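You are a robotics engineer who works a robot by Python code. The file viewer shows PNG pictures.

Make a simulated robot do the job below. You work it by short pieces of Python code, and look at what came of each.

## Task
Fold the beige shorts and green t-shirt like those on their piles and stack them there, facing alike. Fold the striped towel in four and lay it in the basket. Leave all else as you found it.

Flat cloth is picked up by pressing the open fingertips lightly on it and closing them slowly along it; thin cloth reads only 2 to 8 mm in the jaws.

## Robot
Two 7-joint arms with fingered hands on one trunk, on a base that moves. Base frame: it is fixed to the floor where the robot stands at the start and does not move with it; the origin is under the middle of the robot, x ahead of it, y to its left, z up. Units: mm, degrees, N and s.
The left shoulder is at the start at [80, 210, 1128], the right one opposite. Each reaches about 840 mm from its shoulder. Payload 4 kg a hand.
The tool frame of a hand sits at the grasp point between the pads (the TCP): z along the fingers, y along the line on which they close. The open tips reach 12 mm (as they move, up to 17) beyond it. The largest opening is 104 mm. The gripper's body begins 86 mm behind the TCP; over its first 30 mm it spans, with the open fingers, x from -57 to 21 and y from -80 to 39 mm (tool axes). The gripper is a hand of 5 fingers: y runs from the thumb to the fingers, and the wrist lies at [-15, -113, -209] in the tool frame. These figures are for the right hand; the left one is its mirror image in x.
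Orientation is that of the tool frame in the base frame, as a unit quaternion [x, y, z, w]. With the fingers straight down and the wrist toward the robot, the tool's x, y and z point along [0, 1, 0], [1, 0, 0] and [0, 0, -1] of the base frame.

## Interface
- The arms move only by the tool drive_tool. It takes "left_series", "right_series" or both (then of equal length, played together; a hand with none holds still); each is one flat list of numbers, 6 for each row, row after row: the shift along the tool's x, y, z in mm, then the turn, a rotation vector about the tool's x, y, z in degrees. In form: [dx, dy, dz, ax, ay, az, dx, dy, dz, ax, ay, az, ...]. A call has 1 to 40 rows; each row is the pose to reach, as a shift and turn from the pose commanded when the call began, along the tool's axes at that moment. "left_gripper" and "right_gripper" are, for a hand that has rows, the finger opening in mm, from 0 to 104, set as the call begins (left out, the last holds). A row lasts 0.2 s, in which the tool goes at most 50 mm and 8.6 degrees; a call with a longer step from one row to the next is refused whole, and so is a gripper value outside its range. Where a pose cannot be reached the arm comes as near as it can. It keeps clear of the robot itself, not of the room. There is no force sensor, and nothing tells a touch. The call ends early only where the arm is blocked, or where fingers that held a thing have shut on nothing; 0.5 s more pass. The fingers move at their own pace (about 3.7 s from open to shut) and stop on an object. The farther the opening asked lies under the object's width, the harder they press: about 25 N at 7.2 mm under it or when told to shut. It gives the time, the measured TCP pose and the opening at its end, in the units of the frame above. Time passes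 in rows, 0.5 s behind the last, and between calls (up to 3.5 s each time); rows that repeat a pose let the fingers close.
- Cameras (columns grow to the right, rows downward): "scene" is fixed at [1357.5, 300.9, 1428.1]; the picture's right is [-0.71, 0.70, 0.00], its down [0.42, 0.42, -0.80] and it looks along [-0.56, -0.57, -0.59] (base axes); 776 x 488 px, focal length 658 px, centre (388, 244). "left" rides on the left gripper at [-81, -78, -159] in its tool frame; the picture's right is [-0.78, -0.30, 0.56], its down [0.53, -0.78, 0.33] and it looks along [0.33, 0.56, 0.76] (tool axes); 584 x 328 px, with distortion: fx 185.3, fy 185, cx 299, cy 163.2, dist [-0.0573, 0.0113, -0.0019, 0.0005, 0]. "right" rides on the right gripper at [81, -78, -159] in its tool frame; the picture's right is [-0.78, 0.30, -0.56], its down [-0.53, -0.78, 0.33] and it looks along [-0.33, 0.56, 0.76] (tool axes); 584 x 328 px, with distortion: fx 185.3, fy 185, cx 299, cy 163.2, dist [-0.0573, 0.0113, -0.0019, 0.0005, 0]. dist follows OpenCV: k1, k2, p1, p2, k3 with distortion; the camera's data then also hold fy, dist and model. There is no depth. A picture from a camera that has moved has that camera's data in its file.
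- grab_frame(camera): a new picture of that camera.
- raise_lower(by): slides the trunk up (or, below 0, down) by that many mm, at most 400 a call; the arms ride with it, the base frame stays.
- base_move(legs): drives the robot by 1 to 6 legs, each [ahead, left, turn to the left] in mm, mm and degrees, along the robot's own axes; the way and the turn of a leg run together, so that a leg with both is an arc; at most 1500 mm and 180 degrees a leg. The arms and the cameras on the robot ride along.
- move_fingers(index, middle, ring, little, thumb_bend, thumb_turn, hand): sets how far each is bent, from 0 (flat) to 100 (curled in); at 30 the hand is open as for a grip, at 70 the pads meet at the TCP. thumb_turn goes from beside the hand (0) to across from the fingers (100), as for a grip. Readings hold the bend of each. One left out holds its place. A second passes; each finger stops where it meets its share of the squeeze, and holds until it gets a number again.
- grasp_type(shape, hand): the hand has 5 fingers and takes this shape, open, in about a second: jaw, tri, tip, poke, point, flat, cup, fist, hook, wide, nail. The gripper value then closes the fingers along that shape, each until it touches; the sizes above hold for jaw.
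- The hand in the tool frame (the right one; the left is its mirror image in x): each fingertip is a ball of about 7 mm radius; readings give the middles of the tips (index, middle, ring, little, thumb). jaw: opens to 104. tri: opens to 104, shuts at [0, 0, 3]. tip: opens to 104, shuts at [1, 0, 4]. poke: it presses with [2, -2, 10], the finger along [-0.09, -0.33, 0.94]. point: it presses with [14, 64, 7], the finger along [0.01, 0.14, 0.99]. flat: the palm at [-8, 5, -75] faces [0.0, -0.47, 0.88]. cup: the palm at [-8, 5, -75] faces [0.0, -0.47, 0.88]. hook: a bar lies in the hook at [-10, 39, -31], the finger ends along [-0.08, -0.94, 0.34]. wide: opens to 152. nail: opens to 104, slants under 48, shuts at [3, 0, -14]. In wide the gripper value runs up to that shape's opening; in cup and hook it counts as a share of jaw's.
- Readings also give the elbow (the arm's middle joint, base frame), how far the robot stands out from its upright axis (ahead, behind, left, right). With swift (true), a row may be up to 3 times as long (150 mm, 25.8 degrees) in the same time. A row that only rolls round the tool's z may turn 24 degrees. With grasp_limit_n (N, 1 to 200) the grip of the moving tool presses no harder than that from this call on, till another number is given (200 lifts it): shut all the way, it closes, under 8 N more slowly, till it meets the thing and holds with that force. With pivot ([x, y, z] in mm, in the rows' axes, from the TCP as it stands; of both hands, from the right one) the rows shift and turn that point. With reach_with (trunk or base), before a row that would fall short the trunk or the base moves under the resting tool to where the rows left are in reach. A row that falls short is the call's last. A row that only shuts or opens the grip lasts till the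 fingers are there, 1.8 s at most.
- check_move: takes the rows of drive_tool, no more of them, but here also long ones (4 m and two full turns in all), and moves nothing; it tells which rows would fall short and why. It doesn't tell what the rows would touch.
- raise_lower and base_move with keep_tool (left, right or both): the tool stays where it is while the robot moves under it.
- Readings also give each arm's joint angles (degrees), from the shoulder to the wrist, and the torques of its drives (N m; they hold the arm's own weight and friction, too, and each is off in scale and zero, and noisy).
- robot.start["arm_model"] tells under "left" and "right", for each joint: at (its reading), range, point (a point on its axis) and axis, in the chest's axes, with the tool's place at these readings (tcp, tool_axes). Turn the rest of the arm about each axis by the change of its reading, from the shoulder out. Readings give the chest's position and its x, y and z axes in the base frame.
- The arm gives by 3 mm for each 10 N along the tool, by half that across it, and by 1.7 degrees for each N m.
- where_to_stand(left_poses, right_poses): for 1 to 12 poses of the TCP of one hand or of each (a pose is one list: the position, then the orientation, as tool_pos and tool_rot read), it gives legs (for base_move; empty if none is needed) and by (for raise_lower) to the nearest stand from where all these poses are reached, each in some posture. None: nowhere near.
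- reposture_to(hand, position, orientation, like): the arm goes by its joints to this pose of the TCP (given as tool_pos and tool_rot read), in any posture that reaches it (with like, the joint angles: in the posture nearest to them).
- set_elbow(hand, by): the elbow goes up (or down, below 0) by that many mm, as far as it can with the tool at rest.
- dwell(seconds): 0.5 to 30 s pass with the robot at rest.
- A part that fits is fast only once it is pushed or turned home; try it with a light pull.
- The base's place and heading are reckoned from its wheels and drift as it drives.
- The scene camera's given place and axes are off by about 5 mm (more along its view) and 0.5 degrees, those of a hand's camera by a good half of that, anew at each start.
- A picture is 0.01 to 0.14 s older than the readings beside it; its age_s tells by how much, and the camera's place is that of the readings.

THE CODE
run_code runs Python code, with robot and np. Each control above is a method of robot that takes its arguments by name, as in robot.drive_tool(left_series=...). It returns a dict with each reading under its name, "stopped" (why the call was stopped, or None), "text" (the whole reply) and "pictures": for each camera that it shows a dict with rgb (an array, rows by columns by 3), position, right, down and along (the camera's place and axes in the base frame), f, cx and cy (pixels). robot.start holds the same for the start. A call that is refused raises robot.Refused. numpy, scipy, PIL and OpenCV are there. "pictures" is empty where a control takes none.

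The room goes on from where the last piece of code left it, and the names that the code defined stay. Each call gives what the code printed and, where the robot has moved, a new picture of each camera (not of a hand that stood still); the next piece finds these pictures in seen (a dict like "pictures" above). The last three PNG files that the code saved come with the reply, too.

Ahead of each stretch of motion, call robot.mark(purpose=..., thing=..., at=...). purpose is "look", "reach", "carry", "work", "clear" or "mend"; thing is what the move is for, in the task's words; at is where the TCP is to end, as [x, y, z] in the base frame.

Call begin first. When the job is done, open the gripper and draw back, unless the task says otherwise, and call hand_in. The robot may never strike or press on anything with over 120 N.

Request:
begin()

```text
The code runs in /workdir/runs/start0.
time_s: 0.0
left_tool_pos: [554.8, 246.7, 992.1]
left_tool_rot: [0.707, 0.707, -0.001, 0.001]
left_opening: 103.6
left_shape: jaw
left_bend: [30.0, 30.0, 30.0, 30.0, 30.0, 97.0]
left_fingertips: [[-5.6, 57.3, 3.3], [11.1, 58.7, 4.1], [28.4, 60.1, 0.3], [43.3, 56.9, -18.6], [-1.1, -59.0, 2.6]]
left_joint angles: [43.8, 68.5, -50.0, 96.5, 46.1, -97.6, 27.7]
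left_joint torques: [0.27, 11.37, 3.91, 2.12, -0.46, 0.72, -0.03]
left_elbow: [267.0, 411.0, 1006.0]
right_tool_pos: [435.4, -169.4, 918.5]
right_tool_rot: [0.706, 0.708, 0.001, 0.0]
right_opening: 103.6
right_shape: jaw
right_bend: [30.0, 30.0, 30.0, 30.0, 30.0, 97.0]
right_fingertips: [[6.0, 58.5, 3.3], [-10.7, 59.1, 5.0], [-27.5, 59.3, 0.1], [-43.2, 56.9, -18.9], [0.0, -58.4, 2.3]]
right_joint angles: [-61.7, 55.1, 69.0, 125.3, -40.7, -98.0, -39.5]
right_joint torques: [0.53, 8.97, -3.69, 2.13, 0.52, 0.56, -0.16]
right_elbow: [178.0, 12.0, 951.0]
trunk travel left (down, up): [-503.0, 337.0]
robot x, y, heading: [0.3, 0.7, 0.2]
stands out: [630.0, 270.0, 490.0, 300.0]
chest position: [2.8, 1.2, 1128.4]
chest axes: [[1.0, 0.0, -0.0025], [0.0, 1.0, -0.001], [0.0025, 0.001, 1.0]]
at 0 s; pictures: scene, right, left
```

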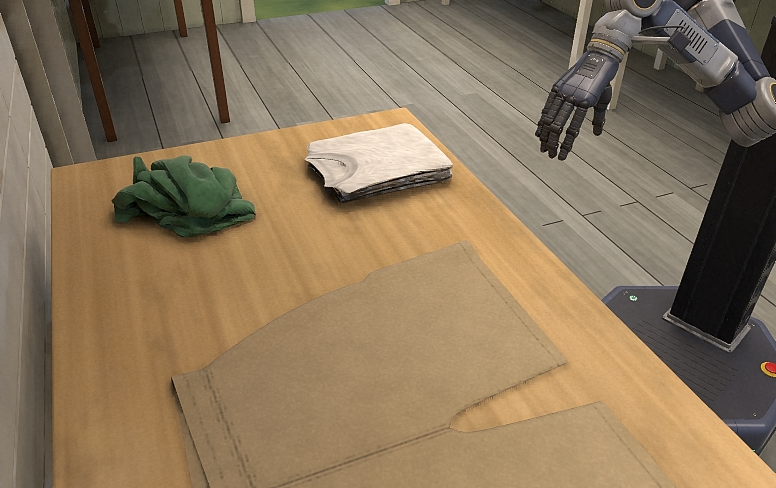

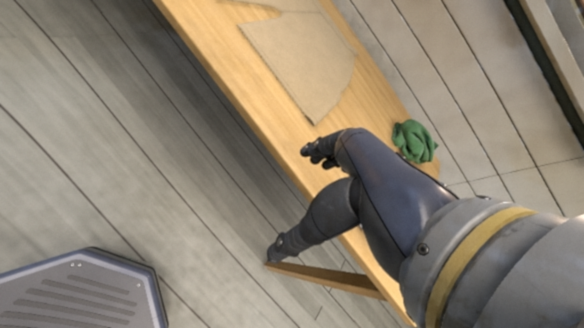

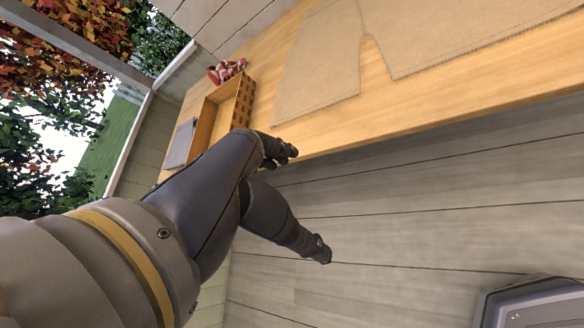

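```python
import numpy as np, cv2
from PIL import Image
print(robot.start.keys())
for k,v in robot.start.items():
    if k not in('pictures',): print(k, v)
P=robot.start['pictures']
for c in P:
    print(c,{k:v for k,v in P[c].items() if k!='rgb'})
    im=Image.fromarray(P[c]['rgb']); im=im.resize((im.width*2,im.height*2),Image.LANCZOS); im.save(f'{c}0.png')
```

```text
dict_keys(['stopped', 'text', 'time_s', 'left_tool_pos', 'left_tool_rot', 'left_opening', 'left_shape', 'left_bend', 'left_fingertips', 'left_joint angles', 'left_joint torques', 'left_elbow', 'right_tool_pos', 'right_tool_rot', 'right_opening', 'right_shape', 'right_bend', 'right_fingertips', 'right_joint angles', 'right_joint torques', 'right_elbow', 'trunk travel left (down, up)', 'robot x, y, heading', 'stands out', 'chest position', 'chest axes', 'pictures', 'arm_model'])
stopped None
text time_s: 0.0
left_tool_pos: [554.8, 246.7, 992.1]
left_tool_rot: [0.707, 0.707, -0.001, 0.001]
left_opening: 103.6
left_shape: jaw
left_bend: [30.0, 30.0, 30.0, 30.0, 30.0, 97.0]
left_fingertips: [[-5.6, 57.3, 3.3], [11.1, 58.7, 4.1], [28.4, 60.1, 0.3], [43.3, 56.9, -18.6], [-1.1, -59.0, 2.6]]
left_joint angles: [43.8, 68.5, -50.0, 96.5, 46.1, -97.6, 27.7]
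left_joint torques: [0.27, 11.37, 3.91, 2.12, -0.46, 0.72, -0.03]
left_elbow: [267.0, 411.0, 1006.0]
right_tool_pos: [435.4, -169.4, 918.5]
right_tool_rot: [0.706, 0.708, 0.001, 0.0]
right_opening: 103.6
right_shape: jaw
right_bend: [30.0, 30.0, 30.0, 30.0, 30.0, 97.0]
right_fingertips: [[6.0, 58.5, 3.3], [-10.7, 59.1, 5.0], [-27.5, 59.3, 0.1], [-43.2, 56.9, -18.9], [0.0, -58.4, 2.3]]
right_joint angles: [-61.7, 55.1, 69.0, 125.3, -40.7, -98.0, -39.5]
right_joint torques: [0.53, 8.97, -3.69, 2.13, 0.52, 0.56, -0.16]
right_elbow: [178.0, 12.0, 951.0]
trunk travel left (down, up): [-503.0, 337.0]
robot x, y, heading: [0.3, 0.7, 0.2]
stands out: [630.0, 270.0, 490.0, 300.0]
chest position: [2.8, 1.2, 1128.4]
chest axes: [[1.0, 0.0, -0.0025], [0.0, 1.0, -0.001], [0.0025, 0.001, 1.0]]
time_s 0.0
left_tool_pos [554.8, 246.7, 992.1]
left_tool_rot [0.707, 0.707, -0.001, 0.001]
left_opening 103.6
left_shape jaw
left_bend [30.0, 30.0, 30.0, 30.0, 30.0, 97.0]
left_fingertips [[-5.6, 57.3, 3.3], [11.1, 58.7, 4.1], [28.4, 60.1, 0.3], [43.3, 56.9, -18.6], [-1.1, -59.0, 2.6]]
left_joint angles [43.8, 68.5, -50.0, 96.5, 46.1, -97.6, 27.7]
left_joint torques [0.27, 11.37, 3.91, 2.12, -0.46, 0.72, -0.03]
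left_elbow [267.0, 411.0, 1006.0]
right_tool_pos [435.4, -169.4, 918.5]
right_tool_rot [0.706, 0.708, 0.001, 0.0]
right_opening 103.6
right_shape jaw
right_bend [30.0, 30.0, 30.0, 30.0, 30.0, 97.0]
right_fingertips [[6.0, 58.5, 3.3], [-10.7, 59.1, 5.0], [-27.5, 59.3, 0.1], [-43.2, 56.9, -18.9], [0.0, -58.4, 2.3]]
right_joint angles [-61.7, 55.1, 69.0, 125.3, -40.7, -98.0, -39.5]
right_joint torques [0.53, 8.97, -3.69, 2.13, 0.52, 0.56, -0.16]
right_elbow [178.0, 12.0, 951.0]
trunk travel left (down, up) [-503.0, 337.0]
robot x, y, heading [0.3, 0.7, 0.2]
stands out [630.0, 270.0, 490.0, 300.0]
chest position [2.8, 1.2, 1128.4]
chest axes [[1.0, 0.0, -0.0025], [0.0, 1.0, -0.001], [0.0025, 0.001, 1.0]]
arm_model {'left': {'at': [43.79, 68.46, -50.05, 96.53, 46.11, -97.61, 27.72], 'range': [[-107.0, 107.0], [-66.0, 124.0], [-147.0, 147.0], [2.0, 147.0], [-164.0, 164.0], [-115.0, 115.0], [-172.0, 172.0]], 'point': [[77.0, 208.8, 70.5], [77.2, 208.8, 0.5], [137.7, 266.8, -32.3], [264.9, 409.8, -120.9], [309.3, 353.6, -54.0], [435.5, 259.5, 75.8], [477.8, 259.5, 20.1]], 'axis': [[-0.0025, -0.001, 1.0], [0.692, -0.7219, 0.001], [-0.6724, -0.644, 0.3649], [0.2429, -0.6576, -0.7131], [-0.6182, 0.4615, -0.6362], [-0.3703, -0.885, -0.2822], [-0.6054, -0.0005, 0.796]], 'slides': [False, False, False, False, False, False, False], 'tcp': [549.8, 244.6, -132.9], 'tool_axes': [[0.0, 1.0, 0.0007], [1.0, 0.0, 0.0044], [0.0044, 0.0007, -1.0]]}, 'right': {'at': [-61.72, 55.11, 68.97, 125.35, -40.67, -97.96, -39.52], 'range': [[-107.0, 107.0], [-66.0, 124.0], [-147.0, 147.0], [2.0, 147.0], [-164.0, 164.0], [-115.0, 115.0], [-172.0, 172.0]], 'point': [[77.0, -211.2, 70.1], [77.2, -211.2, 0.1], [112.3, -146.1, -51.2], [175.8, 11.0, -176.9], [209.1, -58.5, -116.2], [315.9, -187.3, 0.4], [358.4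, -187.1, -55.2]], 'axis': [[0.0025, 0.001, -1.0], [0.8807, -0.4737, 0.0017], [0.39, 0.723, -0.5702], [0.065, -0.6393, -0.7662], [0.5236, -0.6318, 0.5716], [-0.5044, -0.7705, -0.3897], [0.6075, 0.004, -0.7943]], 'slides': [False, False, False, False, False, False, False], 'tcp': [430.9, -171.3, -207.9], 'tool_axes': [[-0.0014, 1.0, 0.004], [1.0, 0.0014, 0.0072], [0.0072, 0.004, -1.0]]}}
scene {'position': array([1357.5,  300.9, 1428.1]), 'right': array([-0.7141,  0.7001,  0.    ]), 'down': array([ 0.4162,  0.4246, -0.8041]), 'along': array([-0.5629, -0.5742, -0.5946]), 'f': 658.0, 'cx': 388.0, 'cy': 244.0, 'age_s': 0.078}
right {'position': array([ 357.3,  -88.7, 1078.2]), 'right': array([ 0.2963, -0.7768,  0.5557]), 'down': array([-0.7747, -0.5358, -0.336 ]), 'along': array([ 0.5587, -0.3309, -0.7605]), 'f': 185.3, 'cx': 299.0, 'cy': 163.2, 'fy': 185.0, 'dist': array([-0.0573,  0.0113, -0.0019,  0.0005,  0.    ]), 'model': 'radial', 'age_s': 0.019}
left {'position': array([ 476. ,  166.1, 1151.3]), 'right': array([-0.2952, -0.7769, -0.5562]), 'down': array([-0.7774,  0.5338, -0.333 ]), 'along': array([ 0.5555,  0.3341, -0.7614]), 'f': 185.3, 'cx': 299.0, 'cy': 163.2, 'fy': 185.0, 'dist': array([-0.0573,  0.0113, -0.0019,  0.0005,  0.    ]), 'model': 'radial', 'age_s': 0.042}
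at 0 s; pictures: scene0.png, right0.png, left0.png
```

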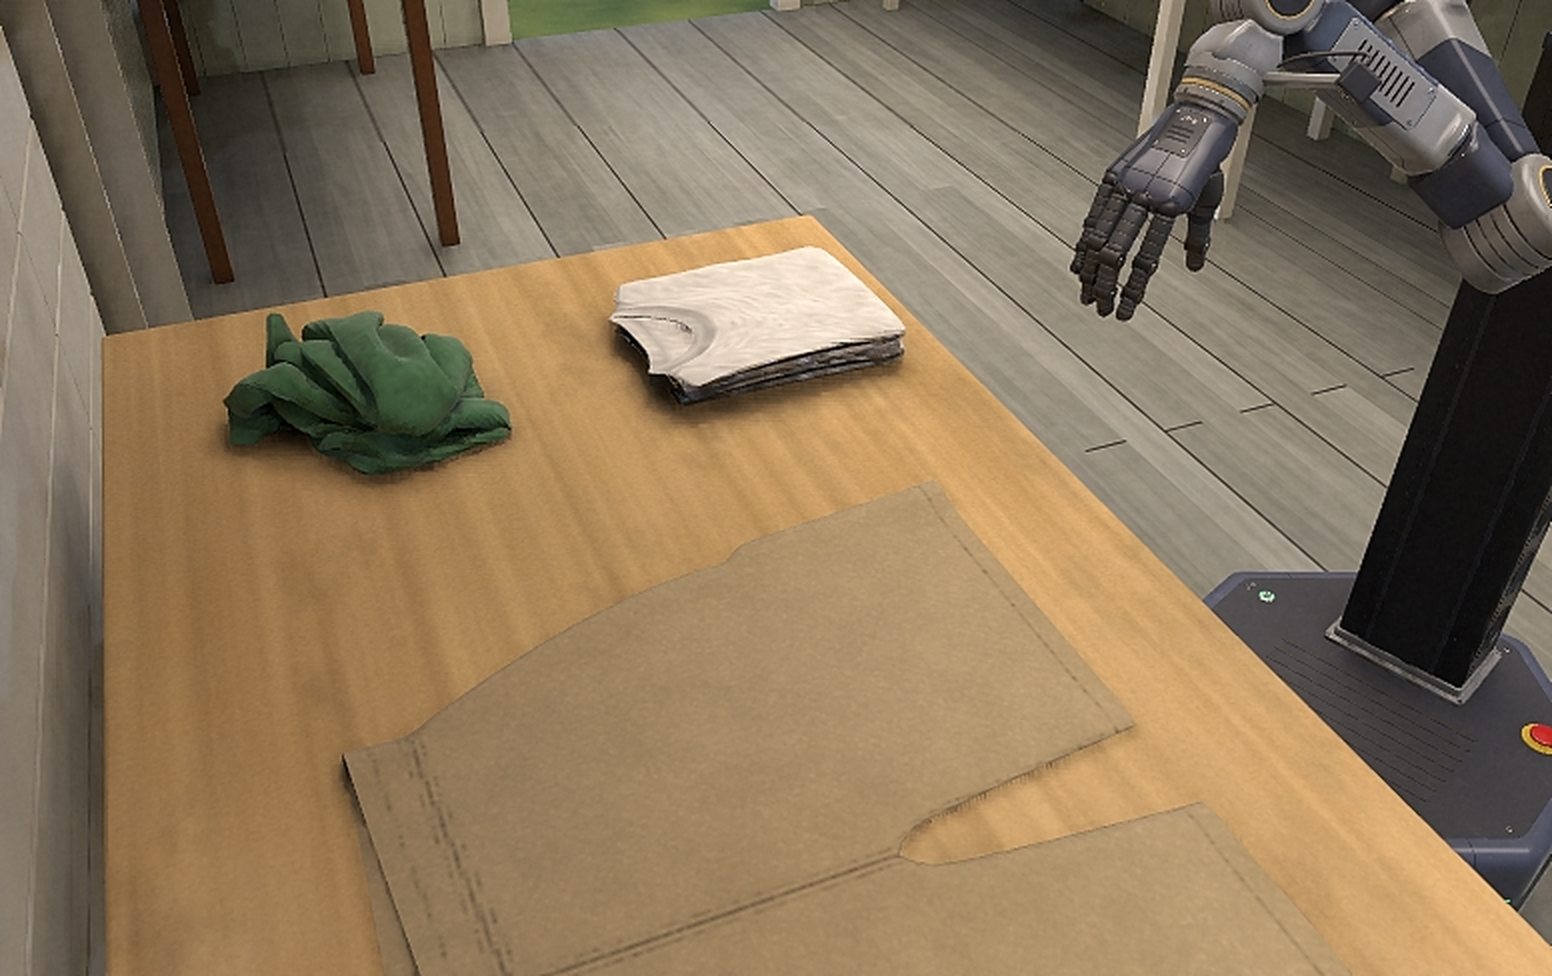

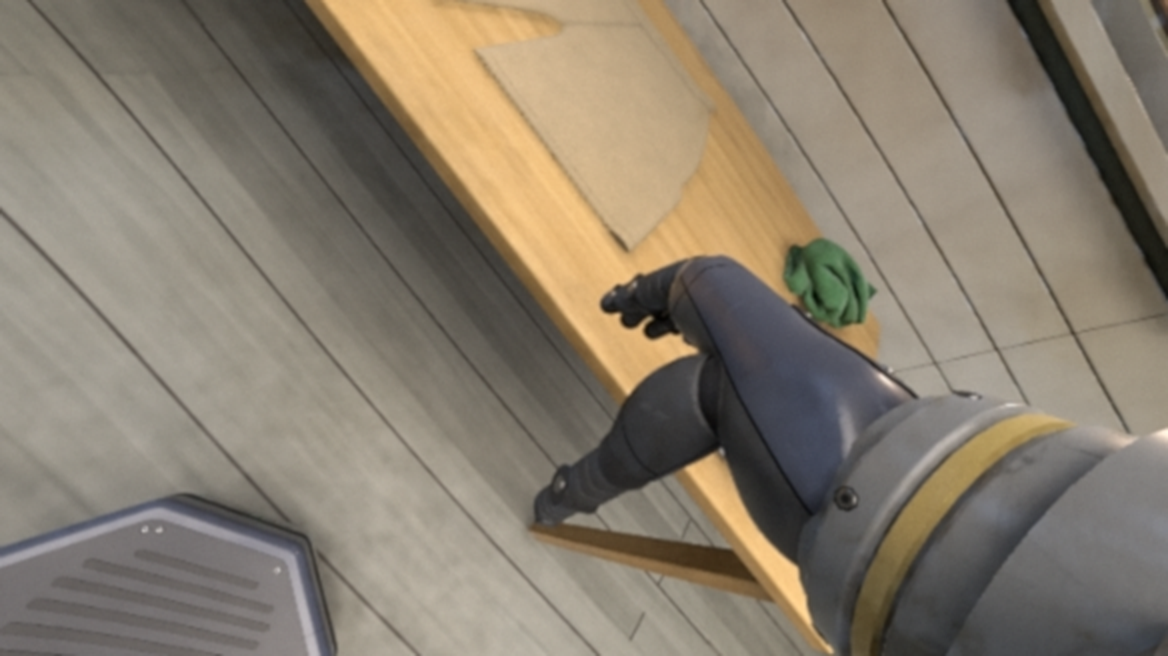

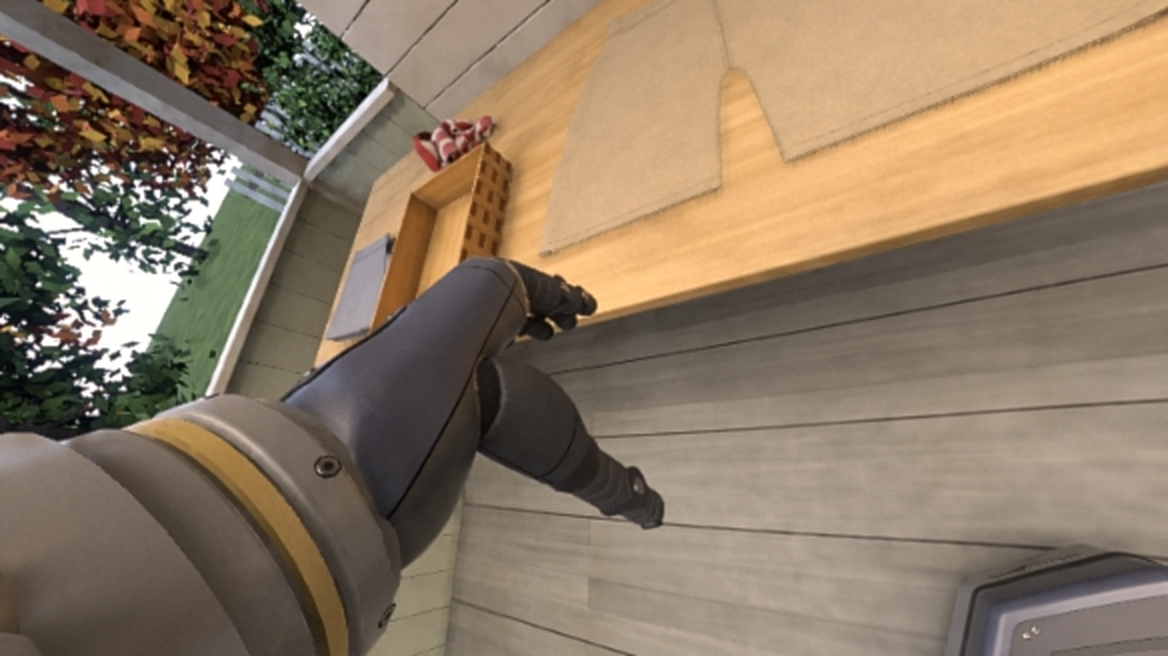

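```python
from scipy.spatial.transform import Rotation as R, Slerp
def ray(p,u,v):
    if 'dist' in p and p['dist'] is not None:
        K=np.array([[p['f'],0,p['cx']],[0,p['fy'],p['cy']],[0,0,1.]])
        xy=cv2.undistortPointsIter(np.array([[[u,v]]],float),K,np.array(p['dist'],float),None,None,(cv2.TERM_CRITERIA_COUNT|cv2.TERM_CRITERIA_EPS,100,1e-9))[0,0]
    else: xy=((u-p['cx'])/p['f'],(v-p['cy'])/p['f'])
    d=np.array(p['right'])*xy[0]+np.array(p['down'])*xy[1]+np.array(p['along'])
    return np.array(p['position'],float),d/np.linalg.norm(d)
def onz(p,u,v,z):
    o,d=ray(p,u,v); return o+d*(z-o[2])/d[2]
def tri(*obs):
    A=np.zeros((3,3));b=np.zeros(3);rs=[ray(*o) for o in obs]
    for o,d in rs:
        M=np.eye(3)-np.outer(d,d);A+=M;b+=M@o
    x=np.linalg.solve(A,b)
    return x,[float(np.linalg.norm(np.cross(x-o,d))) for o,d in rs]
def proj(p,X):
    X=np.asarray(X,float)-np.array(p['position'])
    z=X@np.array(p['along']);x=X@np.array(p['right'])/z;y=X@np.array(p['down'])/z
    r2=x*x+y*y
    if 'dist' in p and p['dist'] is not None:
        k1,k2,p1,p2,k3=p['dist'];s=1+k1*r2+k2*r2*r2
        xd=x*s+2*p1*x*y+p2*(r2+2*x*x);yd=y*s+p1*(r2+2*y*y)+2*p2*x*y
        u=p['f']*xd+p['cx'];v=p['fy']*yd+p['cy']
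    else: u=p['f']*x+p['cx'];v=p['f']*y+p['cy']
    bad=(z<=1)|(r2>6)
    return np.where(bad,-1e4,u),np.where(bad,-1e4,v)
S,L,Rr=P['scene'],P['left'],P['right']
print('crotch',tri((S,450,427),(L,367,34.5),(Rr,281,12.5)))
print('R inner hem',tri((S,567,363),(L,393,80.5),(Rr,237.5,25)))
print('L inner hem',tri((S,601,401),(L,360.5,94)))
print('R outer hem',tri((S,466,241),(Rr,314,125.5)))
```

```text
crotch (array([960.41061361,   5.444524  , 801.68307683]), [4.565999517248423, 5.7361763568521456, 7.6596939106743225])
R inner hem (array([775.92486973,  44.51293764, 800.63044583]), [5.047660905622743, 3.429274232640532, 5.9128448765065516])
L inner hem (array([800.38942563, 107.02805482, 796.97249329]), [3.6016608816680256, 3.6016608816679807])
R outer hem (array([ 674.11023812, -213.82853869,  804.50329308]), [4.438952117302849, 4.438952117302843])
at 0 s; pictures: none, as the robot has not moved
```

```python
ZT=798.
def topdown(p,x0,x1,y0,y1,z=None,s=1.0,grid=100,name=None):
    z=ZT if z is None else z
    # image up = +x, image left = +y
    H=int((x1-x0)*s);W=int((y1-y0)*s)
    xs=x1-(np.arange(H)+.5)/s; ys=y1-(np.arange(W)+.5)/s
    X,Y=np.meshgrid(xs,ys,indexing='ij')
    u,v=proj(p,np.stack([X,Y,np.full_like(X,z)],-1))
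    im=cv2.remap(np.ascontiguousarray(p['rgb']),u.astype(np.float32),v.astype(np.float32),cv2.INTER_CUBIC)
    if grid:
        ov=im.copy()
        for x in range(int(np.ceil(x0/grid))*grid,int(x1)+1,grid):
            r=int((x1-x)*s);cv2.line(ov,(0,r),(W,r),(0,255,255),1)
        for y in range(int(np.ceil(y0/grid))*grid,int(y1)+1,grid):
            c=int((y1-y)*s);cv2.line(ov,(c,0),(c,H),(0,255,255),1)
        im=cv2.addWeighted(ov,.3,im,.7,0)
        for x in range(int(np.ceil(x0/grid))*grid,int(x1)+1,grid):
            r=int((x1-x)*s);cv2.putText(im,str(x),(2,r-2),0,.45,(0,0,255),1,cv2.LINE_AA)
        for y in range(int(np.ceil(y0/grid))*grid,int(y1)+1,grid):
            c=int((y1-y)*s);cv2.putText(im,str(y),(c+2,12),0,.45,(0,0,255),1,cv2.LINE_AA)
    if name: Image.fromarray(im).save(name)
    return im
topdown(S,400,1500,-900,500,name='a.png');topdown(L,400,1500,-400,1600,s=.75,name='b.png');topdown(Rr,400,1500,-900,500,name='c.png')
for n,(u,v) in dict(nearcorner=(404,107.5),farcorner=(52,168),near2=(775,472),far2=(53,487)).items(): print(n,onz(S,u,v,ZT))
```

```text
nearcorner [ 375.65171488 -649.50855325  798.        ]
farcorner [1048.14873367 -930.77846591  798.        ]
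near2 [752.32659359 289.85030643 798.        ]
far2 [1325.24750132 -245.99789572  798.        ]
at 0 s; pictures: a.png, b.png, c.png
```

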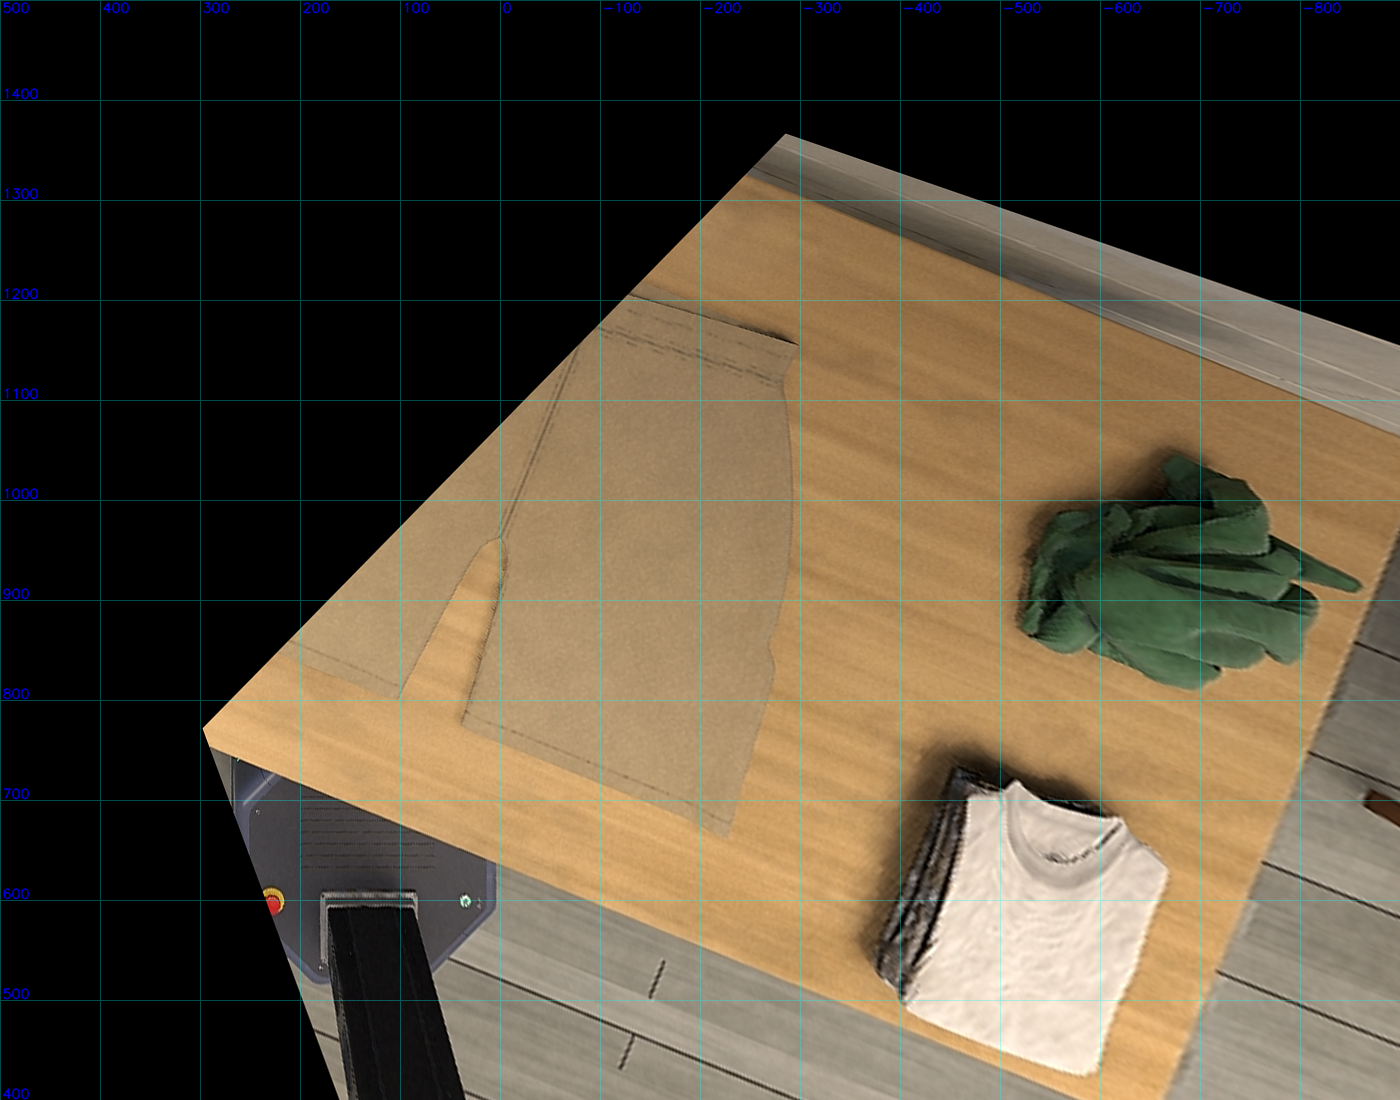

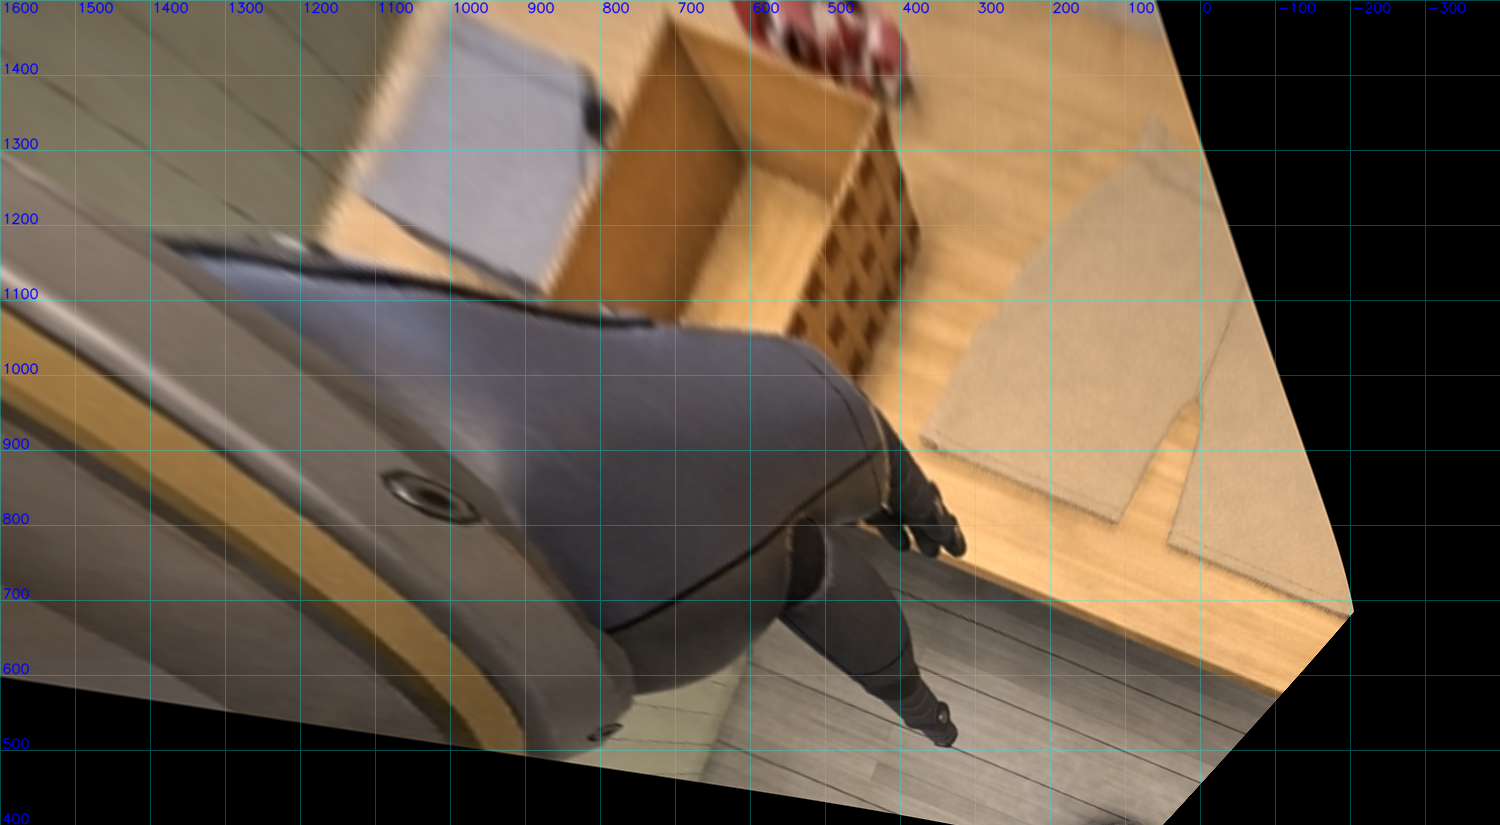

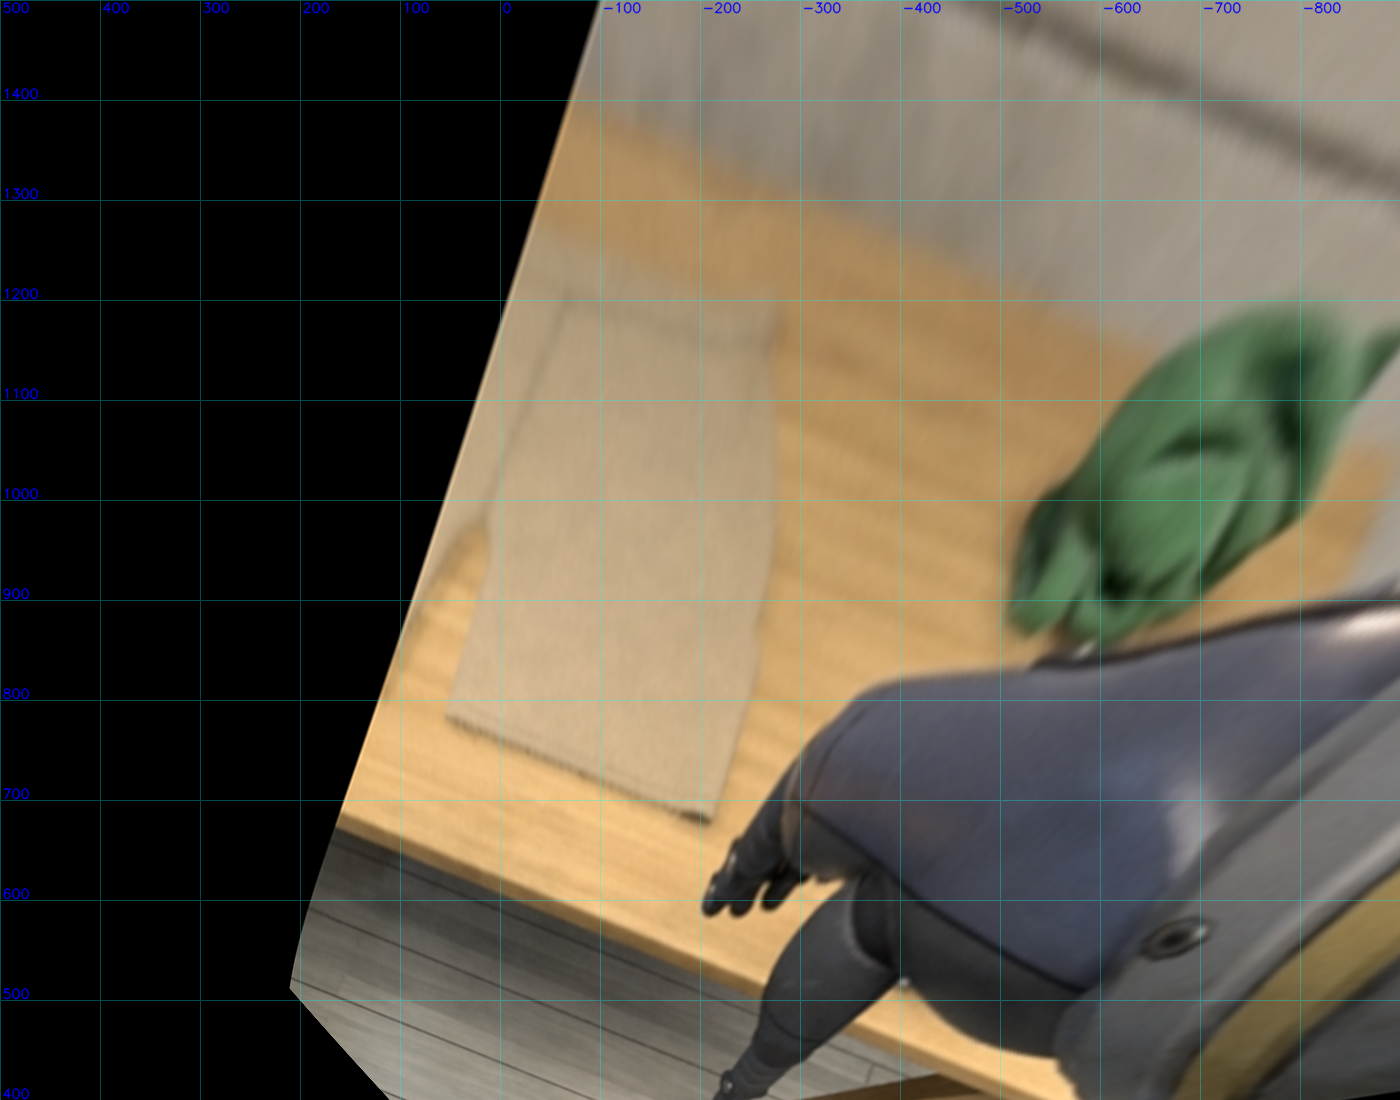

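```python
TH=-21.85
RT=R.from_euler('z',TH,degrees=True)   # table frame -> base frame
def T2B(p): return RT.apply(np.asarray(p,float))
def B2T(p): return RT.inv().apply(np.asarray(p,float))
def camT(p):
    q=dict(p)
    for k in('position','right','down','along'): q[k]=B2T(p[k])
    return q
def crop(p,u0,v0,u1,v1,s,name,gamma=1):
    im=p['rgb'][v0:v1,u0:u1]
    if gamma!=1: im=(255*(im/255.)**gamma).astype(np.uint8)
    im=Image.fromarray(im).resize((int((u1-u0)*s),int((v1-v0)*s)),Image.BICUBIC); im.save(name)
def avg(cam,n=4):
    ps=[robot.grab_frame(camera=cam)['pictures'][cam] for i in range(n)]
    q=dict(ps[-1]);q['rgb']=np.mean([p['rgb'].astype(float) for p in ps],0).round().astype(np.uint8);return q
S0=avg('scene',6);L0=avg('left',6)
crop(S0,290,105,470,220,8,'a.png',.7)
crop(L0,150,45,280,185,8,'b.png')
crop(S0,100,140,270,250,8,'c.png',.7)
ST=camT(S0);LT=camT(L0)
for n,(u,v) in dict(nearcorner=(404,107.5),farcorner=(52,168),near2=(775,472),far2=(53,487),crotch=(450,427),Rin=(567,363),Rout=(466,241),Lin=(601,401),Rwaist=(172,377)).items(): print(n,onz(ST,u,v,ZT).round())
for n,(u,v) in dict(crotch=(367,34.5),Rin=(393,80.5),Lin=(360.5,94),Lout=(271,128),Lwaist=(305,10)).items(): print(n,onz(LT,u,v,ZT).round())
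```

```text
nearcorner [ 590. -463.  798.]
farcorner [1319. -474.  798.]
near2 [590. 549. 798.]
far2 [1322.  265.  798.]
crotch [892. 358. 798.]
Rin [706. 326. 798.]
Rout [701.  39. 798.]
Lin [705. 394. 798.]
Rwaist [1182.  154.  798.]
crotch [889. 358. 798.]
Rin [702. 328. 798.]
Lin [700. 400. 798.]
Lout [705. 679. 798.]
Lwaist [1220.  555.  798.]
at 0 s; pictures: a.png, b.png, c.png
```

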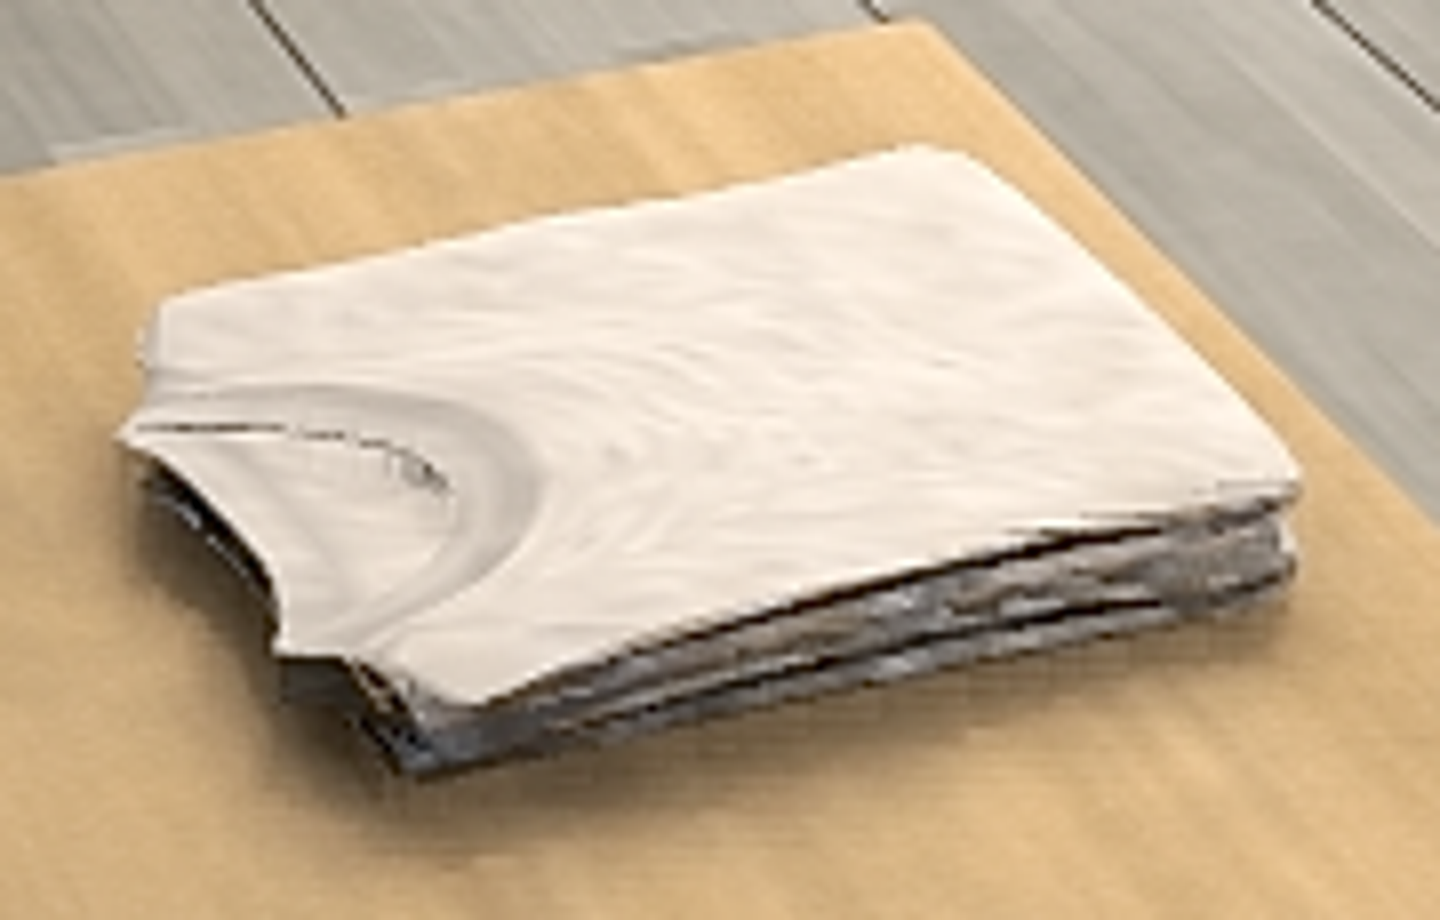

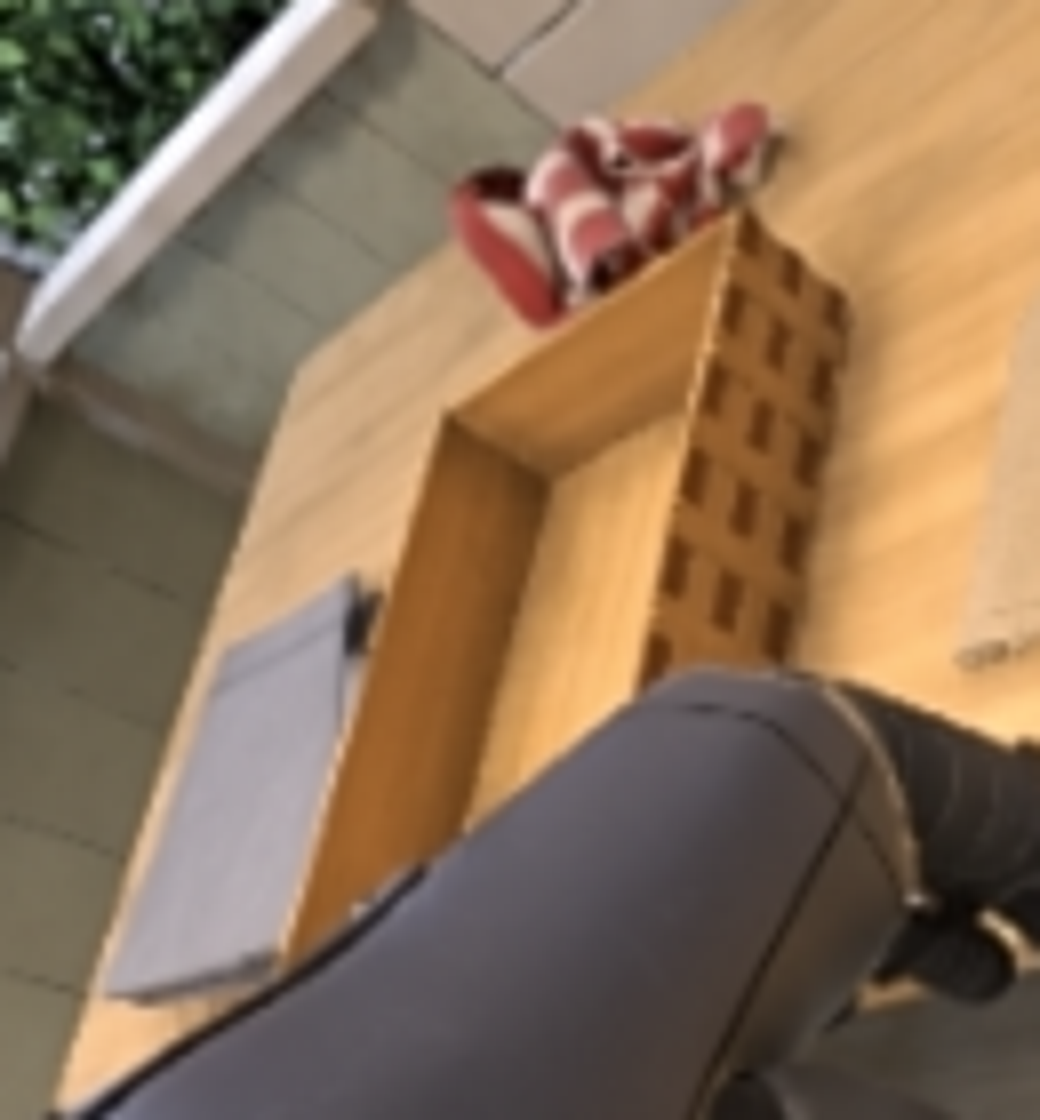

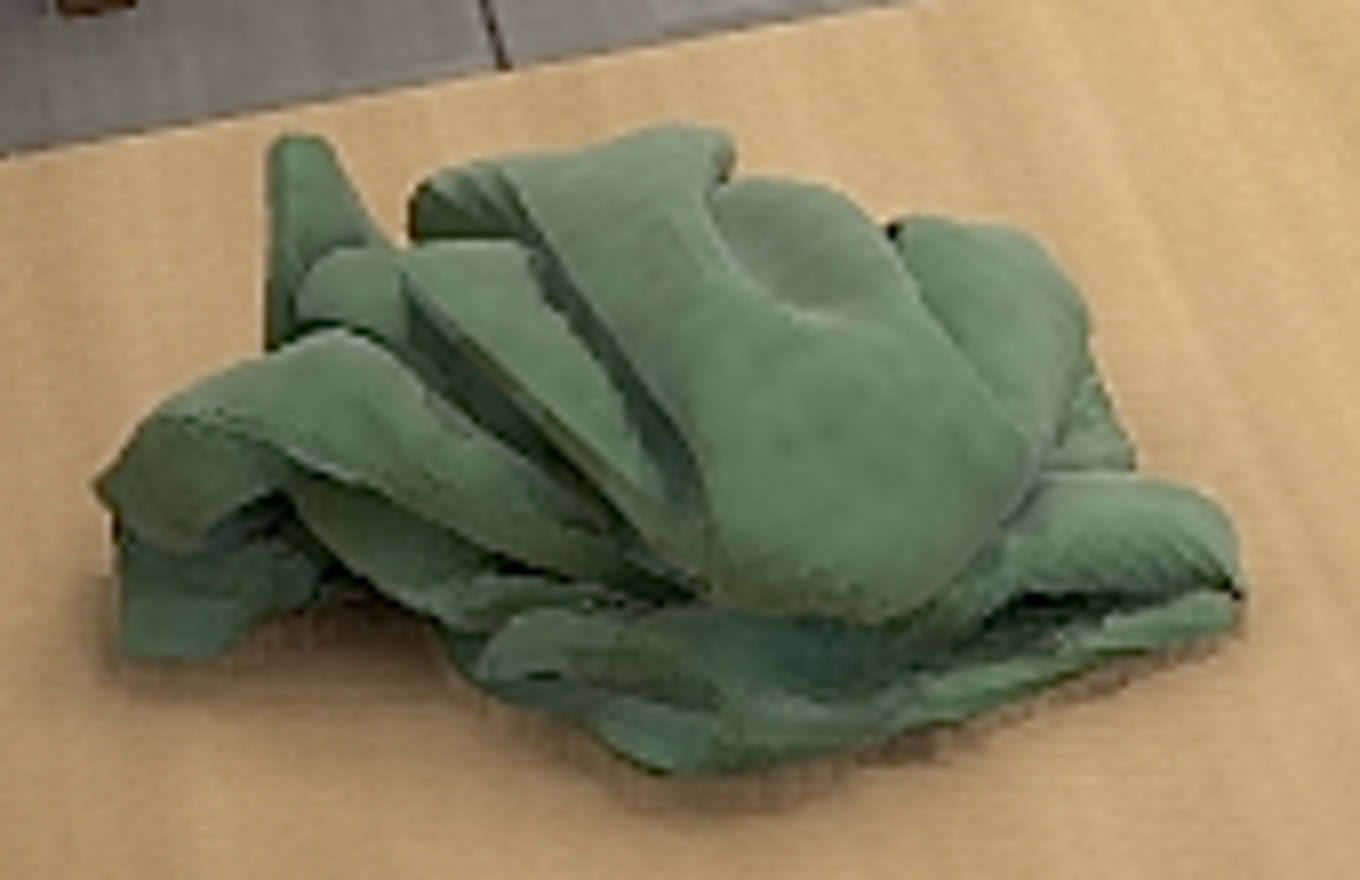

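```python
from scipy.optimize import least_squares
AM=robot.start['arm_model']
R0=R.from_matrix(np.array([[0,1,0],[1,0,0],[0,0,-1.]]).T)
def ori(yaw=0,pitch=0,roll=0):
    # table frame; pitch>0: fingertips swing along tool +y (ahead); roll>0: fingertips swing to the hand's left
    return R.from_euler('z',yaw,degrees=True)*R.from_euler('y',-pitch,degrees=True)*R.from_euler('x',roll,degrees=True)*R0
def fk(h,q):
    m=AM[h];Rm=np.eye(3);t=np.zeros(3);pts=[]
    for i in range(7):
        a=np.array(m['axis'][i]);p=np.array(m['point'][i]);pts.append(Rm@p+t)
        Ri=cv2.Rodrigues(a/np.linalg.norm(a)*np.radians(q[i]-m['at'][i]))[0]
        t=Rm@(p-Ri@p)+t;Rm=Rm@Ri
    return Rm@np.array(m['tcp'])+t,Rm@np.array(m['tool_axes']).T,pts
def ik(h,pos,rot,base,q0=None,margin=5):
    # base=(U,V,heading in table frame,chest z)
    Rb=R.from_euler('z',base[2],degrees=True).as_matrix();c=np.array([base[0],base[1],base[3]])
    p=Rb.T@(np.array(pos,float)-c);Rt=Rb.T@rot.as_matrix()
    rg=np.array(AM[h]['range']);lo=rg[:,0]+margin;hi=rg[:,1]-margin
    q0=np.clip(np.array(AM[h]['at'] if q0 is None else q0,float),lo+.1,hi-.1)
    def f(q):
        a,b,_=fk(h,q);return np.r_[a-p,cv2.Rodrigues(Rt.T@b)[0].ravel()*200,(q-q0)*.01]
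    s=least_squares(f,q0,bounds=(lo,hi),max_nfev=60)
    e=f(s.x);el=Rb@fk(h,s.x)[2][3]+c
    return s.x,float(np.linalg.norm(e[:6])),el
ST8={'r':robot.start}
CMD={}
def meas(h,r=None):
    r=r or ST8['r'];return B2T(r[h+'_tool_pos']),RT.inv()*R.from_quat(r[h+'_tool_rot'])
def sync(hs=('left','right')):
    for h in hs: CMD[h]=meas(h)
sync()
def basepose(r=None):
    r=r or ST8['r'];x,y,hd=r['robot x, y, heading'];p=B2T([x,y,0]);return np.array([p[0],p[1],hd-TH,r['chest position'][2]])
def ypr(rot):
    e=(rot*R0.inv()).as_euler('ZYX',degrees=True);return np.array([e[0],-e[1],e[2]])
def show(r=None):
    r=r or ST8['r']
    print('t',r['time_s'],'stopped',r['stopped'],'base',basepose(r).round(1))
    for h in('left','right'):
        p,q=meas(h,r);print(' ',h,p.round(1),ypr(q).round(1),'open',r[h+'_opening'],'elbow',B2T(r[h+'_elbow']).round(),'q',np.round(r[h+'_joint angles']).astype(int).tolist(),'d',(p-CMD[h][0]).round(1))
def mark(purpose,thing,at): robot.mark(purpose=purpose,thing=thing,at=[float(v) for v in T2B(at)])
def torows(h,poses):
    p0,r0=CMD[h];out=[]
    for p,r in poses: out+=list(r0.inv().apply(np.asarray(p,float)-p0))+list((r0.inv()*r).as_rotvec(degrees=True))
    return [round(float(v),3) for v in out]
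print(basepose())
for px in[(664,316),(731,351),(751,324)]:
    print([onz(S0,*px,z).round() for z in(200,250,300)])
for px in [(601,298),(617,286),(680,286),(760,350),(740,420)]:
    print(px,[onz(S0,*px,z).round() for z in(200,250)])
for hd in(0,):
  for z in (1128,1050):
    for U in(400,450):
        print(z,U,[ (round(ik(h,p,ori(y),(U,358,hd,z))[1])) for h,p,y in[('left',(1170,530,810),0),('left',(720,650,810),0),('right',(720,60,810),0),('right',(1170,180,810),0)]])
```

```text
[1.79238526e-02 7.61366361e-01 2.20500000e+01 1.12840000e+03]
[array([-112., -120.,  200.]), array([ -52., -103.,  250.]), array([  7., -86., 300.])]
[array([-111.,   64.,  200.]), array([-51.,  73., 250.]), array([  8.,  83., 300.])]
[array([-250.,   59.,  200.]), array([-185.,   69.,  250.]), array([-119.,   79.,  300.])]
(601, 298) [array([ -55., -280.,  200.]), array([   2., -257.,  250.])]
(617, 286) [array([-135., -276.,  200.]), array([ -74., -253.,  250.])]
(680, 286) [array([-265., -149.,  200.]), array([-199., -130.,  250.])]
(760, 350) [array([-168.,  114.,  200.]), array([-106.,  122.,  250.])]
(740, 420) [array([ 93., 170., 200.]), array([145., 176., 250.])]
1128 400 [0, 0, 0, 0]
1128 450 [0, 0, 0, 0]
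1050 400 [0, 0, 0, 0]
1050 450 [0, 30, 17, 0]
at 0 s; pictures: none, as the robot has not moved
```

```python
b=onz(LT,150+848/8,45+298/8,ZT);print('basket bottom far right',b.round())
for z in(880,900,920):
    print(z,onz(LT,150+740/8,45+205/8,z).round(),onz(LT,150+445/8,45+412/8,z).round(),onz(LT,150+280/8,45+970/8,z).round())
print('inner',onz(LT,150+550/8,45+480/8,ZT+5).round())
for z in(815,830):
  print('pile',z,[onz(LT,150+u/8,45+v/8,z).round() for u,v in[(355,572),(222,655),(105,995),(280,950)]])
print('shirt pile bottom',[onz(ST,290+u/8,105+v/8,ZT).round() for u,v in[(410,778),(1297,575)]])
for z in(825,835,845):
  print(z,[onz(ST,290+u/8,105+v/8,z).round()[:2] for u,v in[(460,708),(1300,480),(935,145),(160,300),(115,435),(275,655),(460,515)]])
```

```text
basket bottom far right [961. 785. 798.]
880 [933. 765. 880.] [934. 999. 880.] [ 618. 1009.  880.]
900 [892. 733. 900.] [894. 950. 900.] [600. 959. 900.]
920 [851. 701. 920.] [853. 901. 920.] [583. 909. 920.]
inner [ 955. 1024.  803.]
pile 815 [array([ 966., 1225.,  815.]), array([ 972., 1414.,  815.]), array([ 711., 1431.,  815.]), array([ 688., 1179.,  815.])]
pile 830 [array([ 940., 1185.,  830.]), array([ 946., 1366.,  830.]), array([ 696., 1382.,  830.]), array([ 674., 1141.,  830.])]
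shirt pile bottom [array([ 849., -148.,  798.]), array([ 629., -151.,  798.])]
825 [array([ 843., -130.]), array([ 631., -149.]), array([ 639., -339.]), array([ 847., -334.]), array([ 877., -274.]), array([ 873., -166.]), array([ 815., -208.])]
835 [array([ 848., -115.]), array([ 640., -133.]), array([ 647., -320.]), array([ 852., -315.]), array([ 881., -256.]), array([ 878., -150.]), array([ 821., -191.])]
845 [array([ 853., -100.]), array([ 648., -118.]), array([ 656., -301.]), array([ 857., -297.]), array([ 886., -239.]), array([ 882., -135.]), array([ 826., -175.])]
at 0 s; pictures: none, as the robot has not moved
```

```python
def bmove(U,V,hd=0,**kw):
    b=basepose();d=R.from_euler('z',-b[2],degrees=True).apply([U-b[0],V-b[1],0]);th=hd-b[2]
    t=np.radians(th);k=1 if abs(t)<1e-6 else (t/2)/np.sin(t/2)
    d=R.from_euler('z',-th/2,degrees=True).apply(d)*k
    r=robot.base_move(legs=[[float(d[0]),float(d[1]),float(th)]],**kw);ST8['r']=r;sync();return r
def path(h,wps,n,ease=True,w=None):
    # wps: list of (pos,rot); n rows along a smooth curve through them
    from scipy.interpolate import PchipInterpolator
    pts=[CMD[h]]+[(np.array(p,float),r) for p,r in wps]
    if w is None:
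        w=[max(np.linalg.norm(b[0]-a[0]),np.degrees((a[1].inv()*b[1]).magnitude())*4.5,1e-3) for a,b in zip(pts,pts[1:])]
    s=np.r_[0,np.cumsum(w)];s=s/s[-1]
    t=np.arange(1,n+1)/n
    if ease: t=0.55*t+0.45*(0.5-0.5*np.cos(np.pi*t))
    t=np.clip(t,0,1)
    pp=PchipInterpolator(s,np.array([p for p,_ in pts]))(t);rr=Slerp(s,R.concatenate([r for _,r in pts]))(t)
    return [(pp[i],rr[i]) for i in range(n)]
def steps(h,ps):
    a=[CMD[h]]+ps
    return max(np.linalg.norm(q[0]-p[0]) for p,q in zip(a,a[1:])),max(np.degrees((p[1].inv()*q[1]).magnitude()) for p,q in zip(a,a[1:]))
def play(PS,lg=None,rg=None,check=False,**kw):
    args={h+'_series':torows(h,ps) for h,ps in PS.items()}
    if check:
        r=robot.check_move(**args);print(r['text'][:900]);return r
    if lg is not None: args['left_gripper']=float(lg)
    if rg is not None: args['right_gripper']=float(rg)
    r=robot.drive_tool(**args,**kw);ST8['r']=r
    for h,ps in PS.items():
        CMD[h]=ps[-1]
        if r['stopped'] or np.linalg.norm(meas(h)[0]-ps[-1][0])>15:
            print('!!',h,'off by',(meas(h)[0]-ps[-1][0]).round(1),r['stopped'],r['text'][:300]);sync([h])
    return r
def go(left=None,right=None,v=45,va=8,n=None,lg=None,rg=None,hold=0,w=None,check=False,ease=True,**kw):
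    W={h:x for h,x in(('left',left),('right',right)) if x is not None}
    if n is None:
        for n in range(1,81):
            PS={h:path(h,x,n,ease,w) for h,x in W.items()}
            if all(steps(h,ps)[0]<=v and steps(h,ps)[1]<=va for h,ps in PS.items()): break
    PS={h:path(h,x,n,ease,w) for h,x in W.items()}
    PS={h:ps+[ps[-1]]*hold for h,ps in PS.items()}
    N=n+hold
    for i in range(0,N,40):
        r=play({h:ps[i:i+40] for h,ps in PS.items()},lg if i==0 else None,rg if i==0 else None,check,**kw)
        if check or r['stopped']: break
    return r
mark('look','pile of shorts',[600,1330,950])
r=bmove(330,800,0);show()
print(ik('left',(600,1330,950),ori(60),basepose()))
go(left=[((600,1330,950),ori(60))],check=True)
```

```text
t 4.7 stopped None base [3.4240e+02 7.9470e+02 2.0000e-01 1.1284e+03]
  left [ 894.3 1042.   993. ] [ 0.1  0.  -0.2] open 103.6 elbow [ 608. 1206. 1007.] q [44, 68, -50, 96, 46, -98, 28] d [0. 0. 0.]
  right [775.9 625.4 919. ] [0.2 0.1 0.1] open 103.6 elbow [519. 807. 951.] q [-62, 55, 69, 125, -41, -98, -40] d [0. 0. 0.]
(array([ 102.        ,   44.60242353,  -43.58283292,  120.84731569,
         29.70634524, -110.        ,   24.19483997]), 7.634322196907593, array([ 364.03960283, 1196.93451662,  905.22412655]))
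every row is in reach
left fingertips at the last pose, as now bent (base frame): [[1100.0, 1042.0, 948.0], [1091.0, 1056.0, 947.0], [1081.0, 1070.0, 951.0], [1069.0, 1080.0, 970.0], [1005.0, 974.0, 949.0]]
at 5 s; pictures: scene, right, left
```

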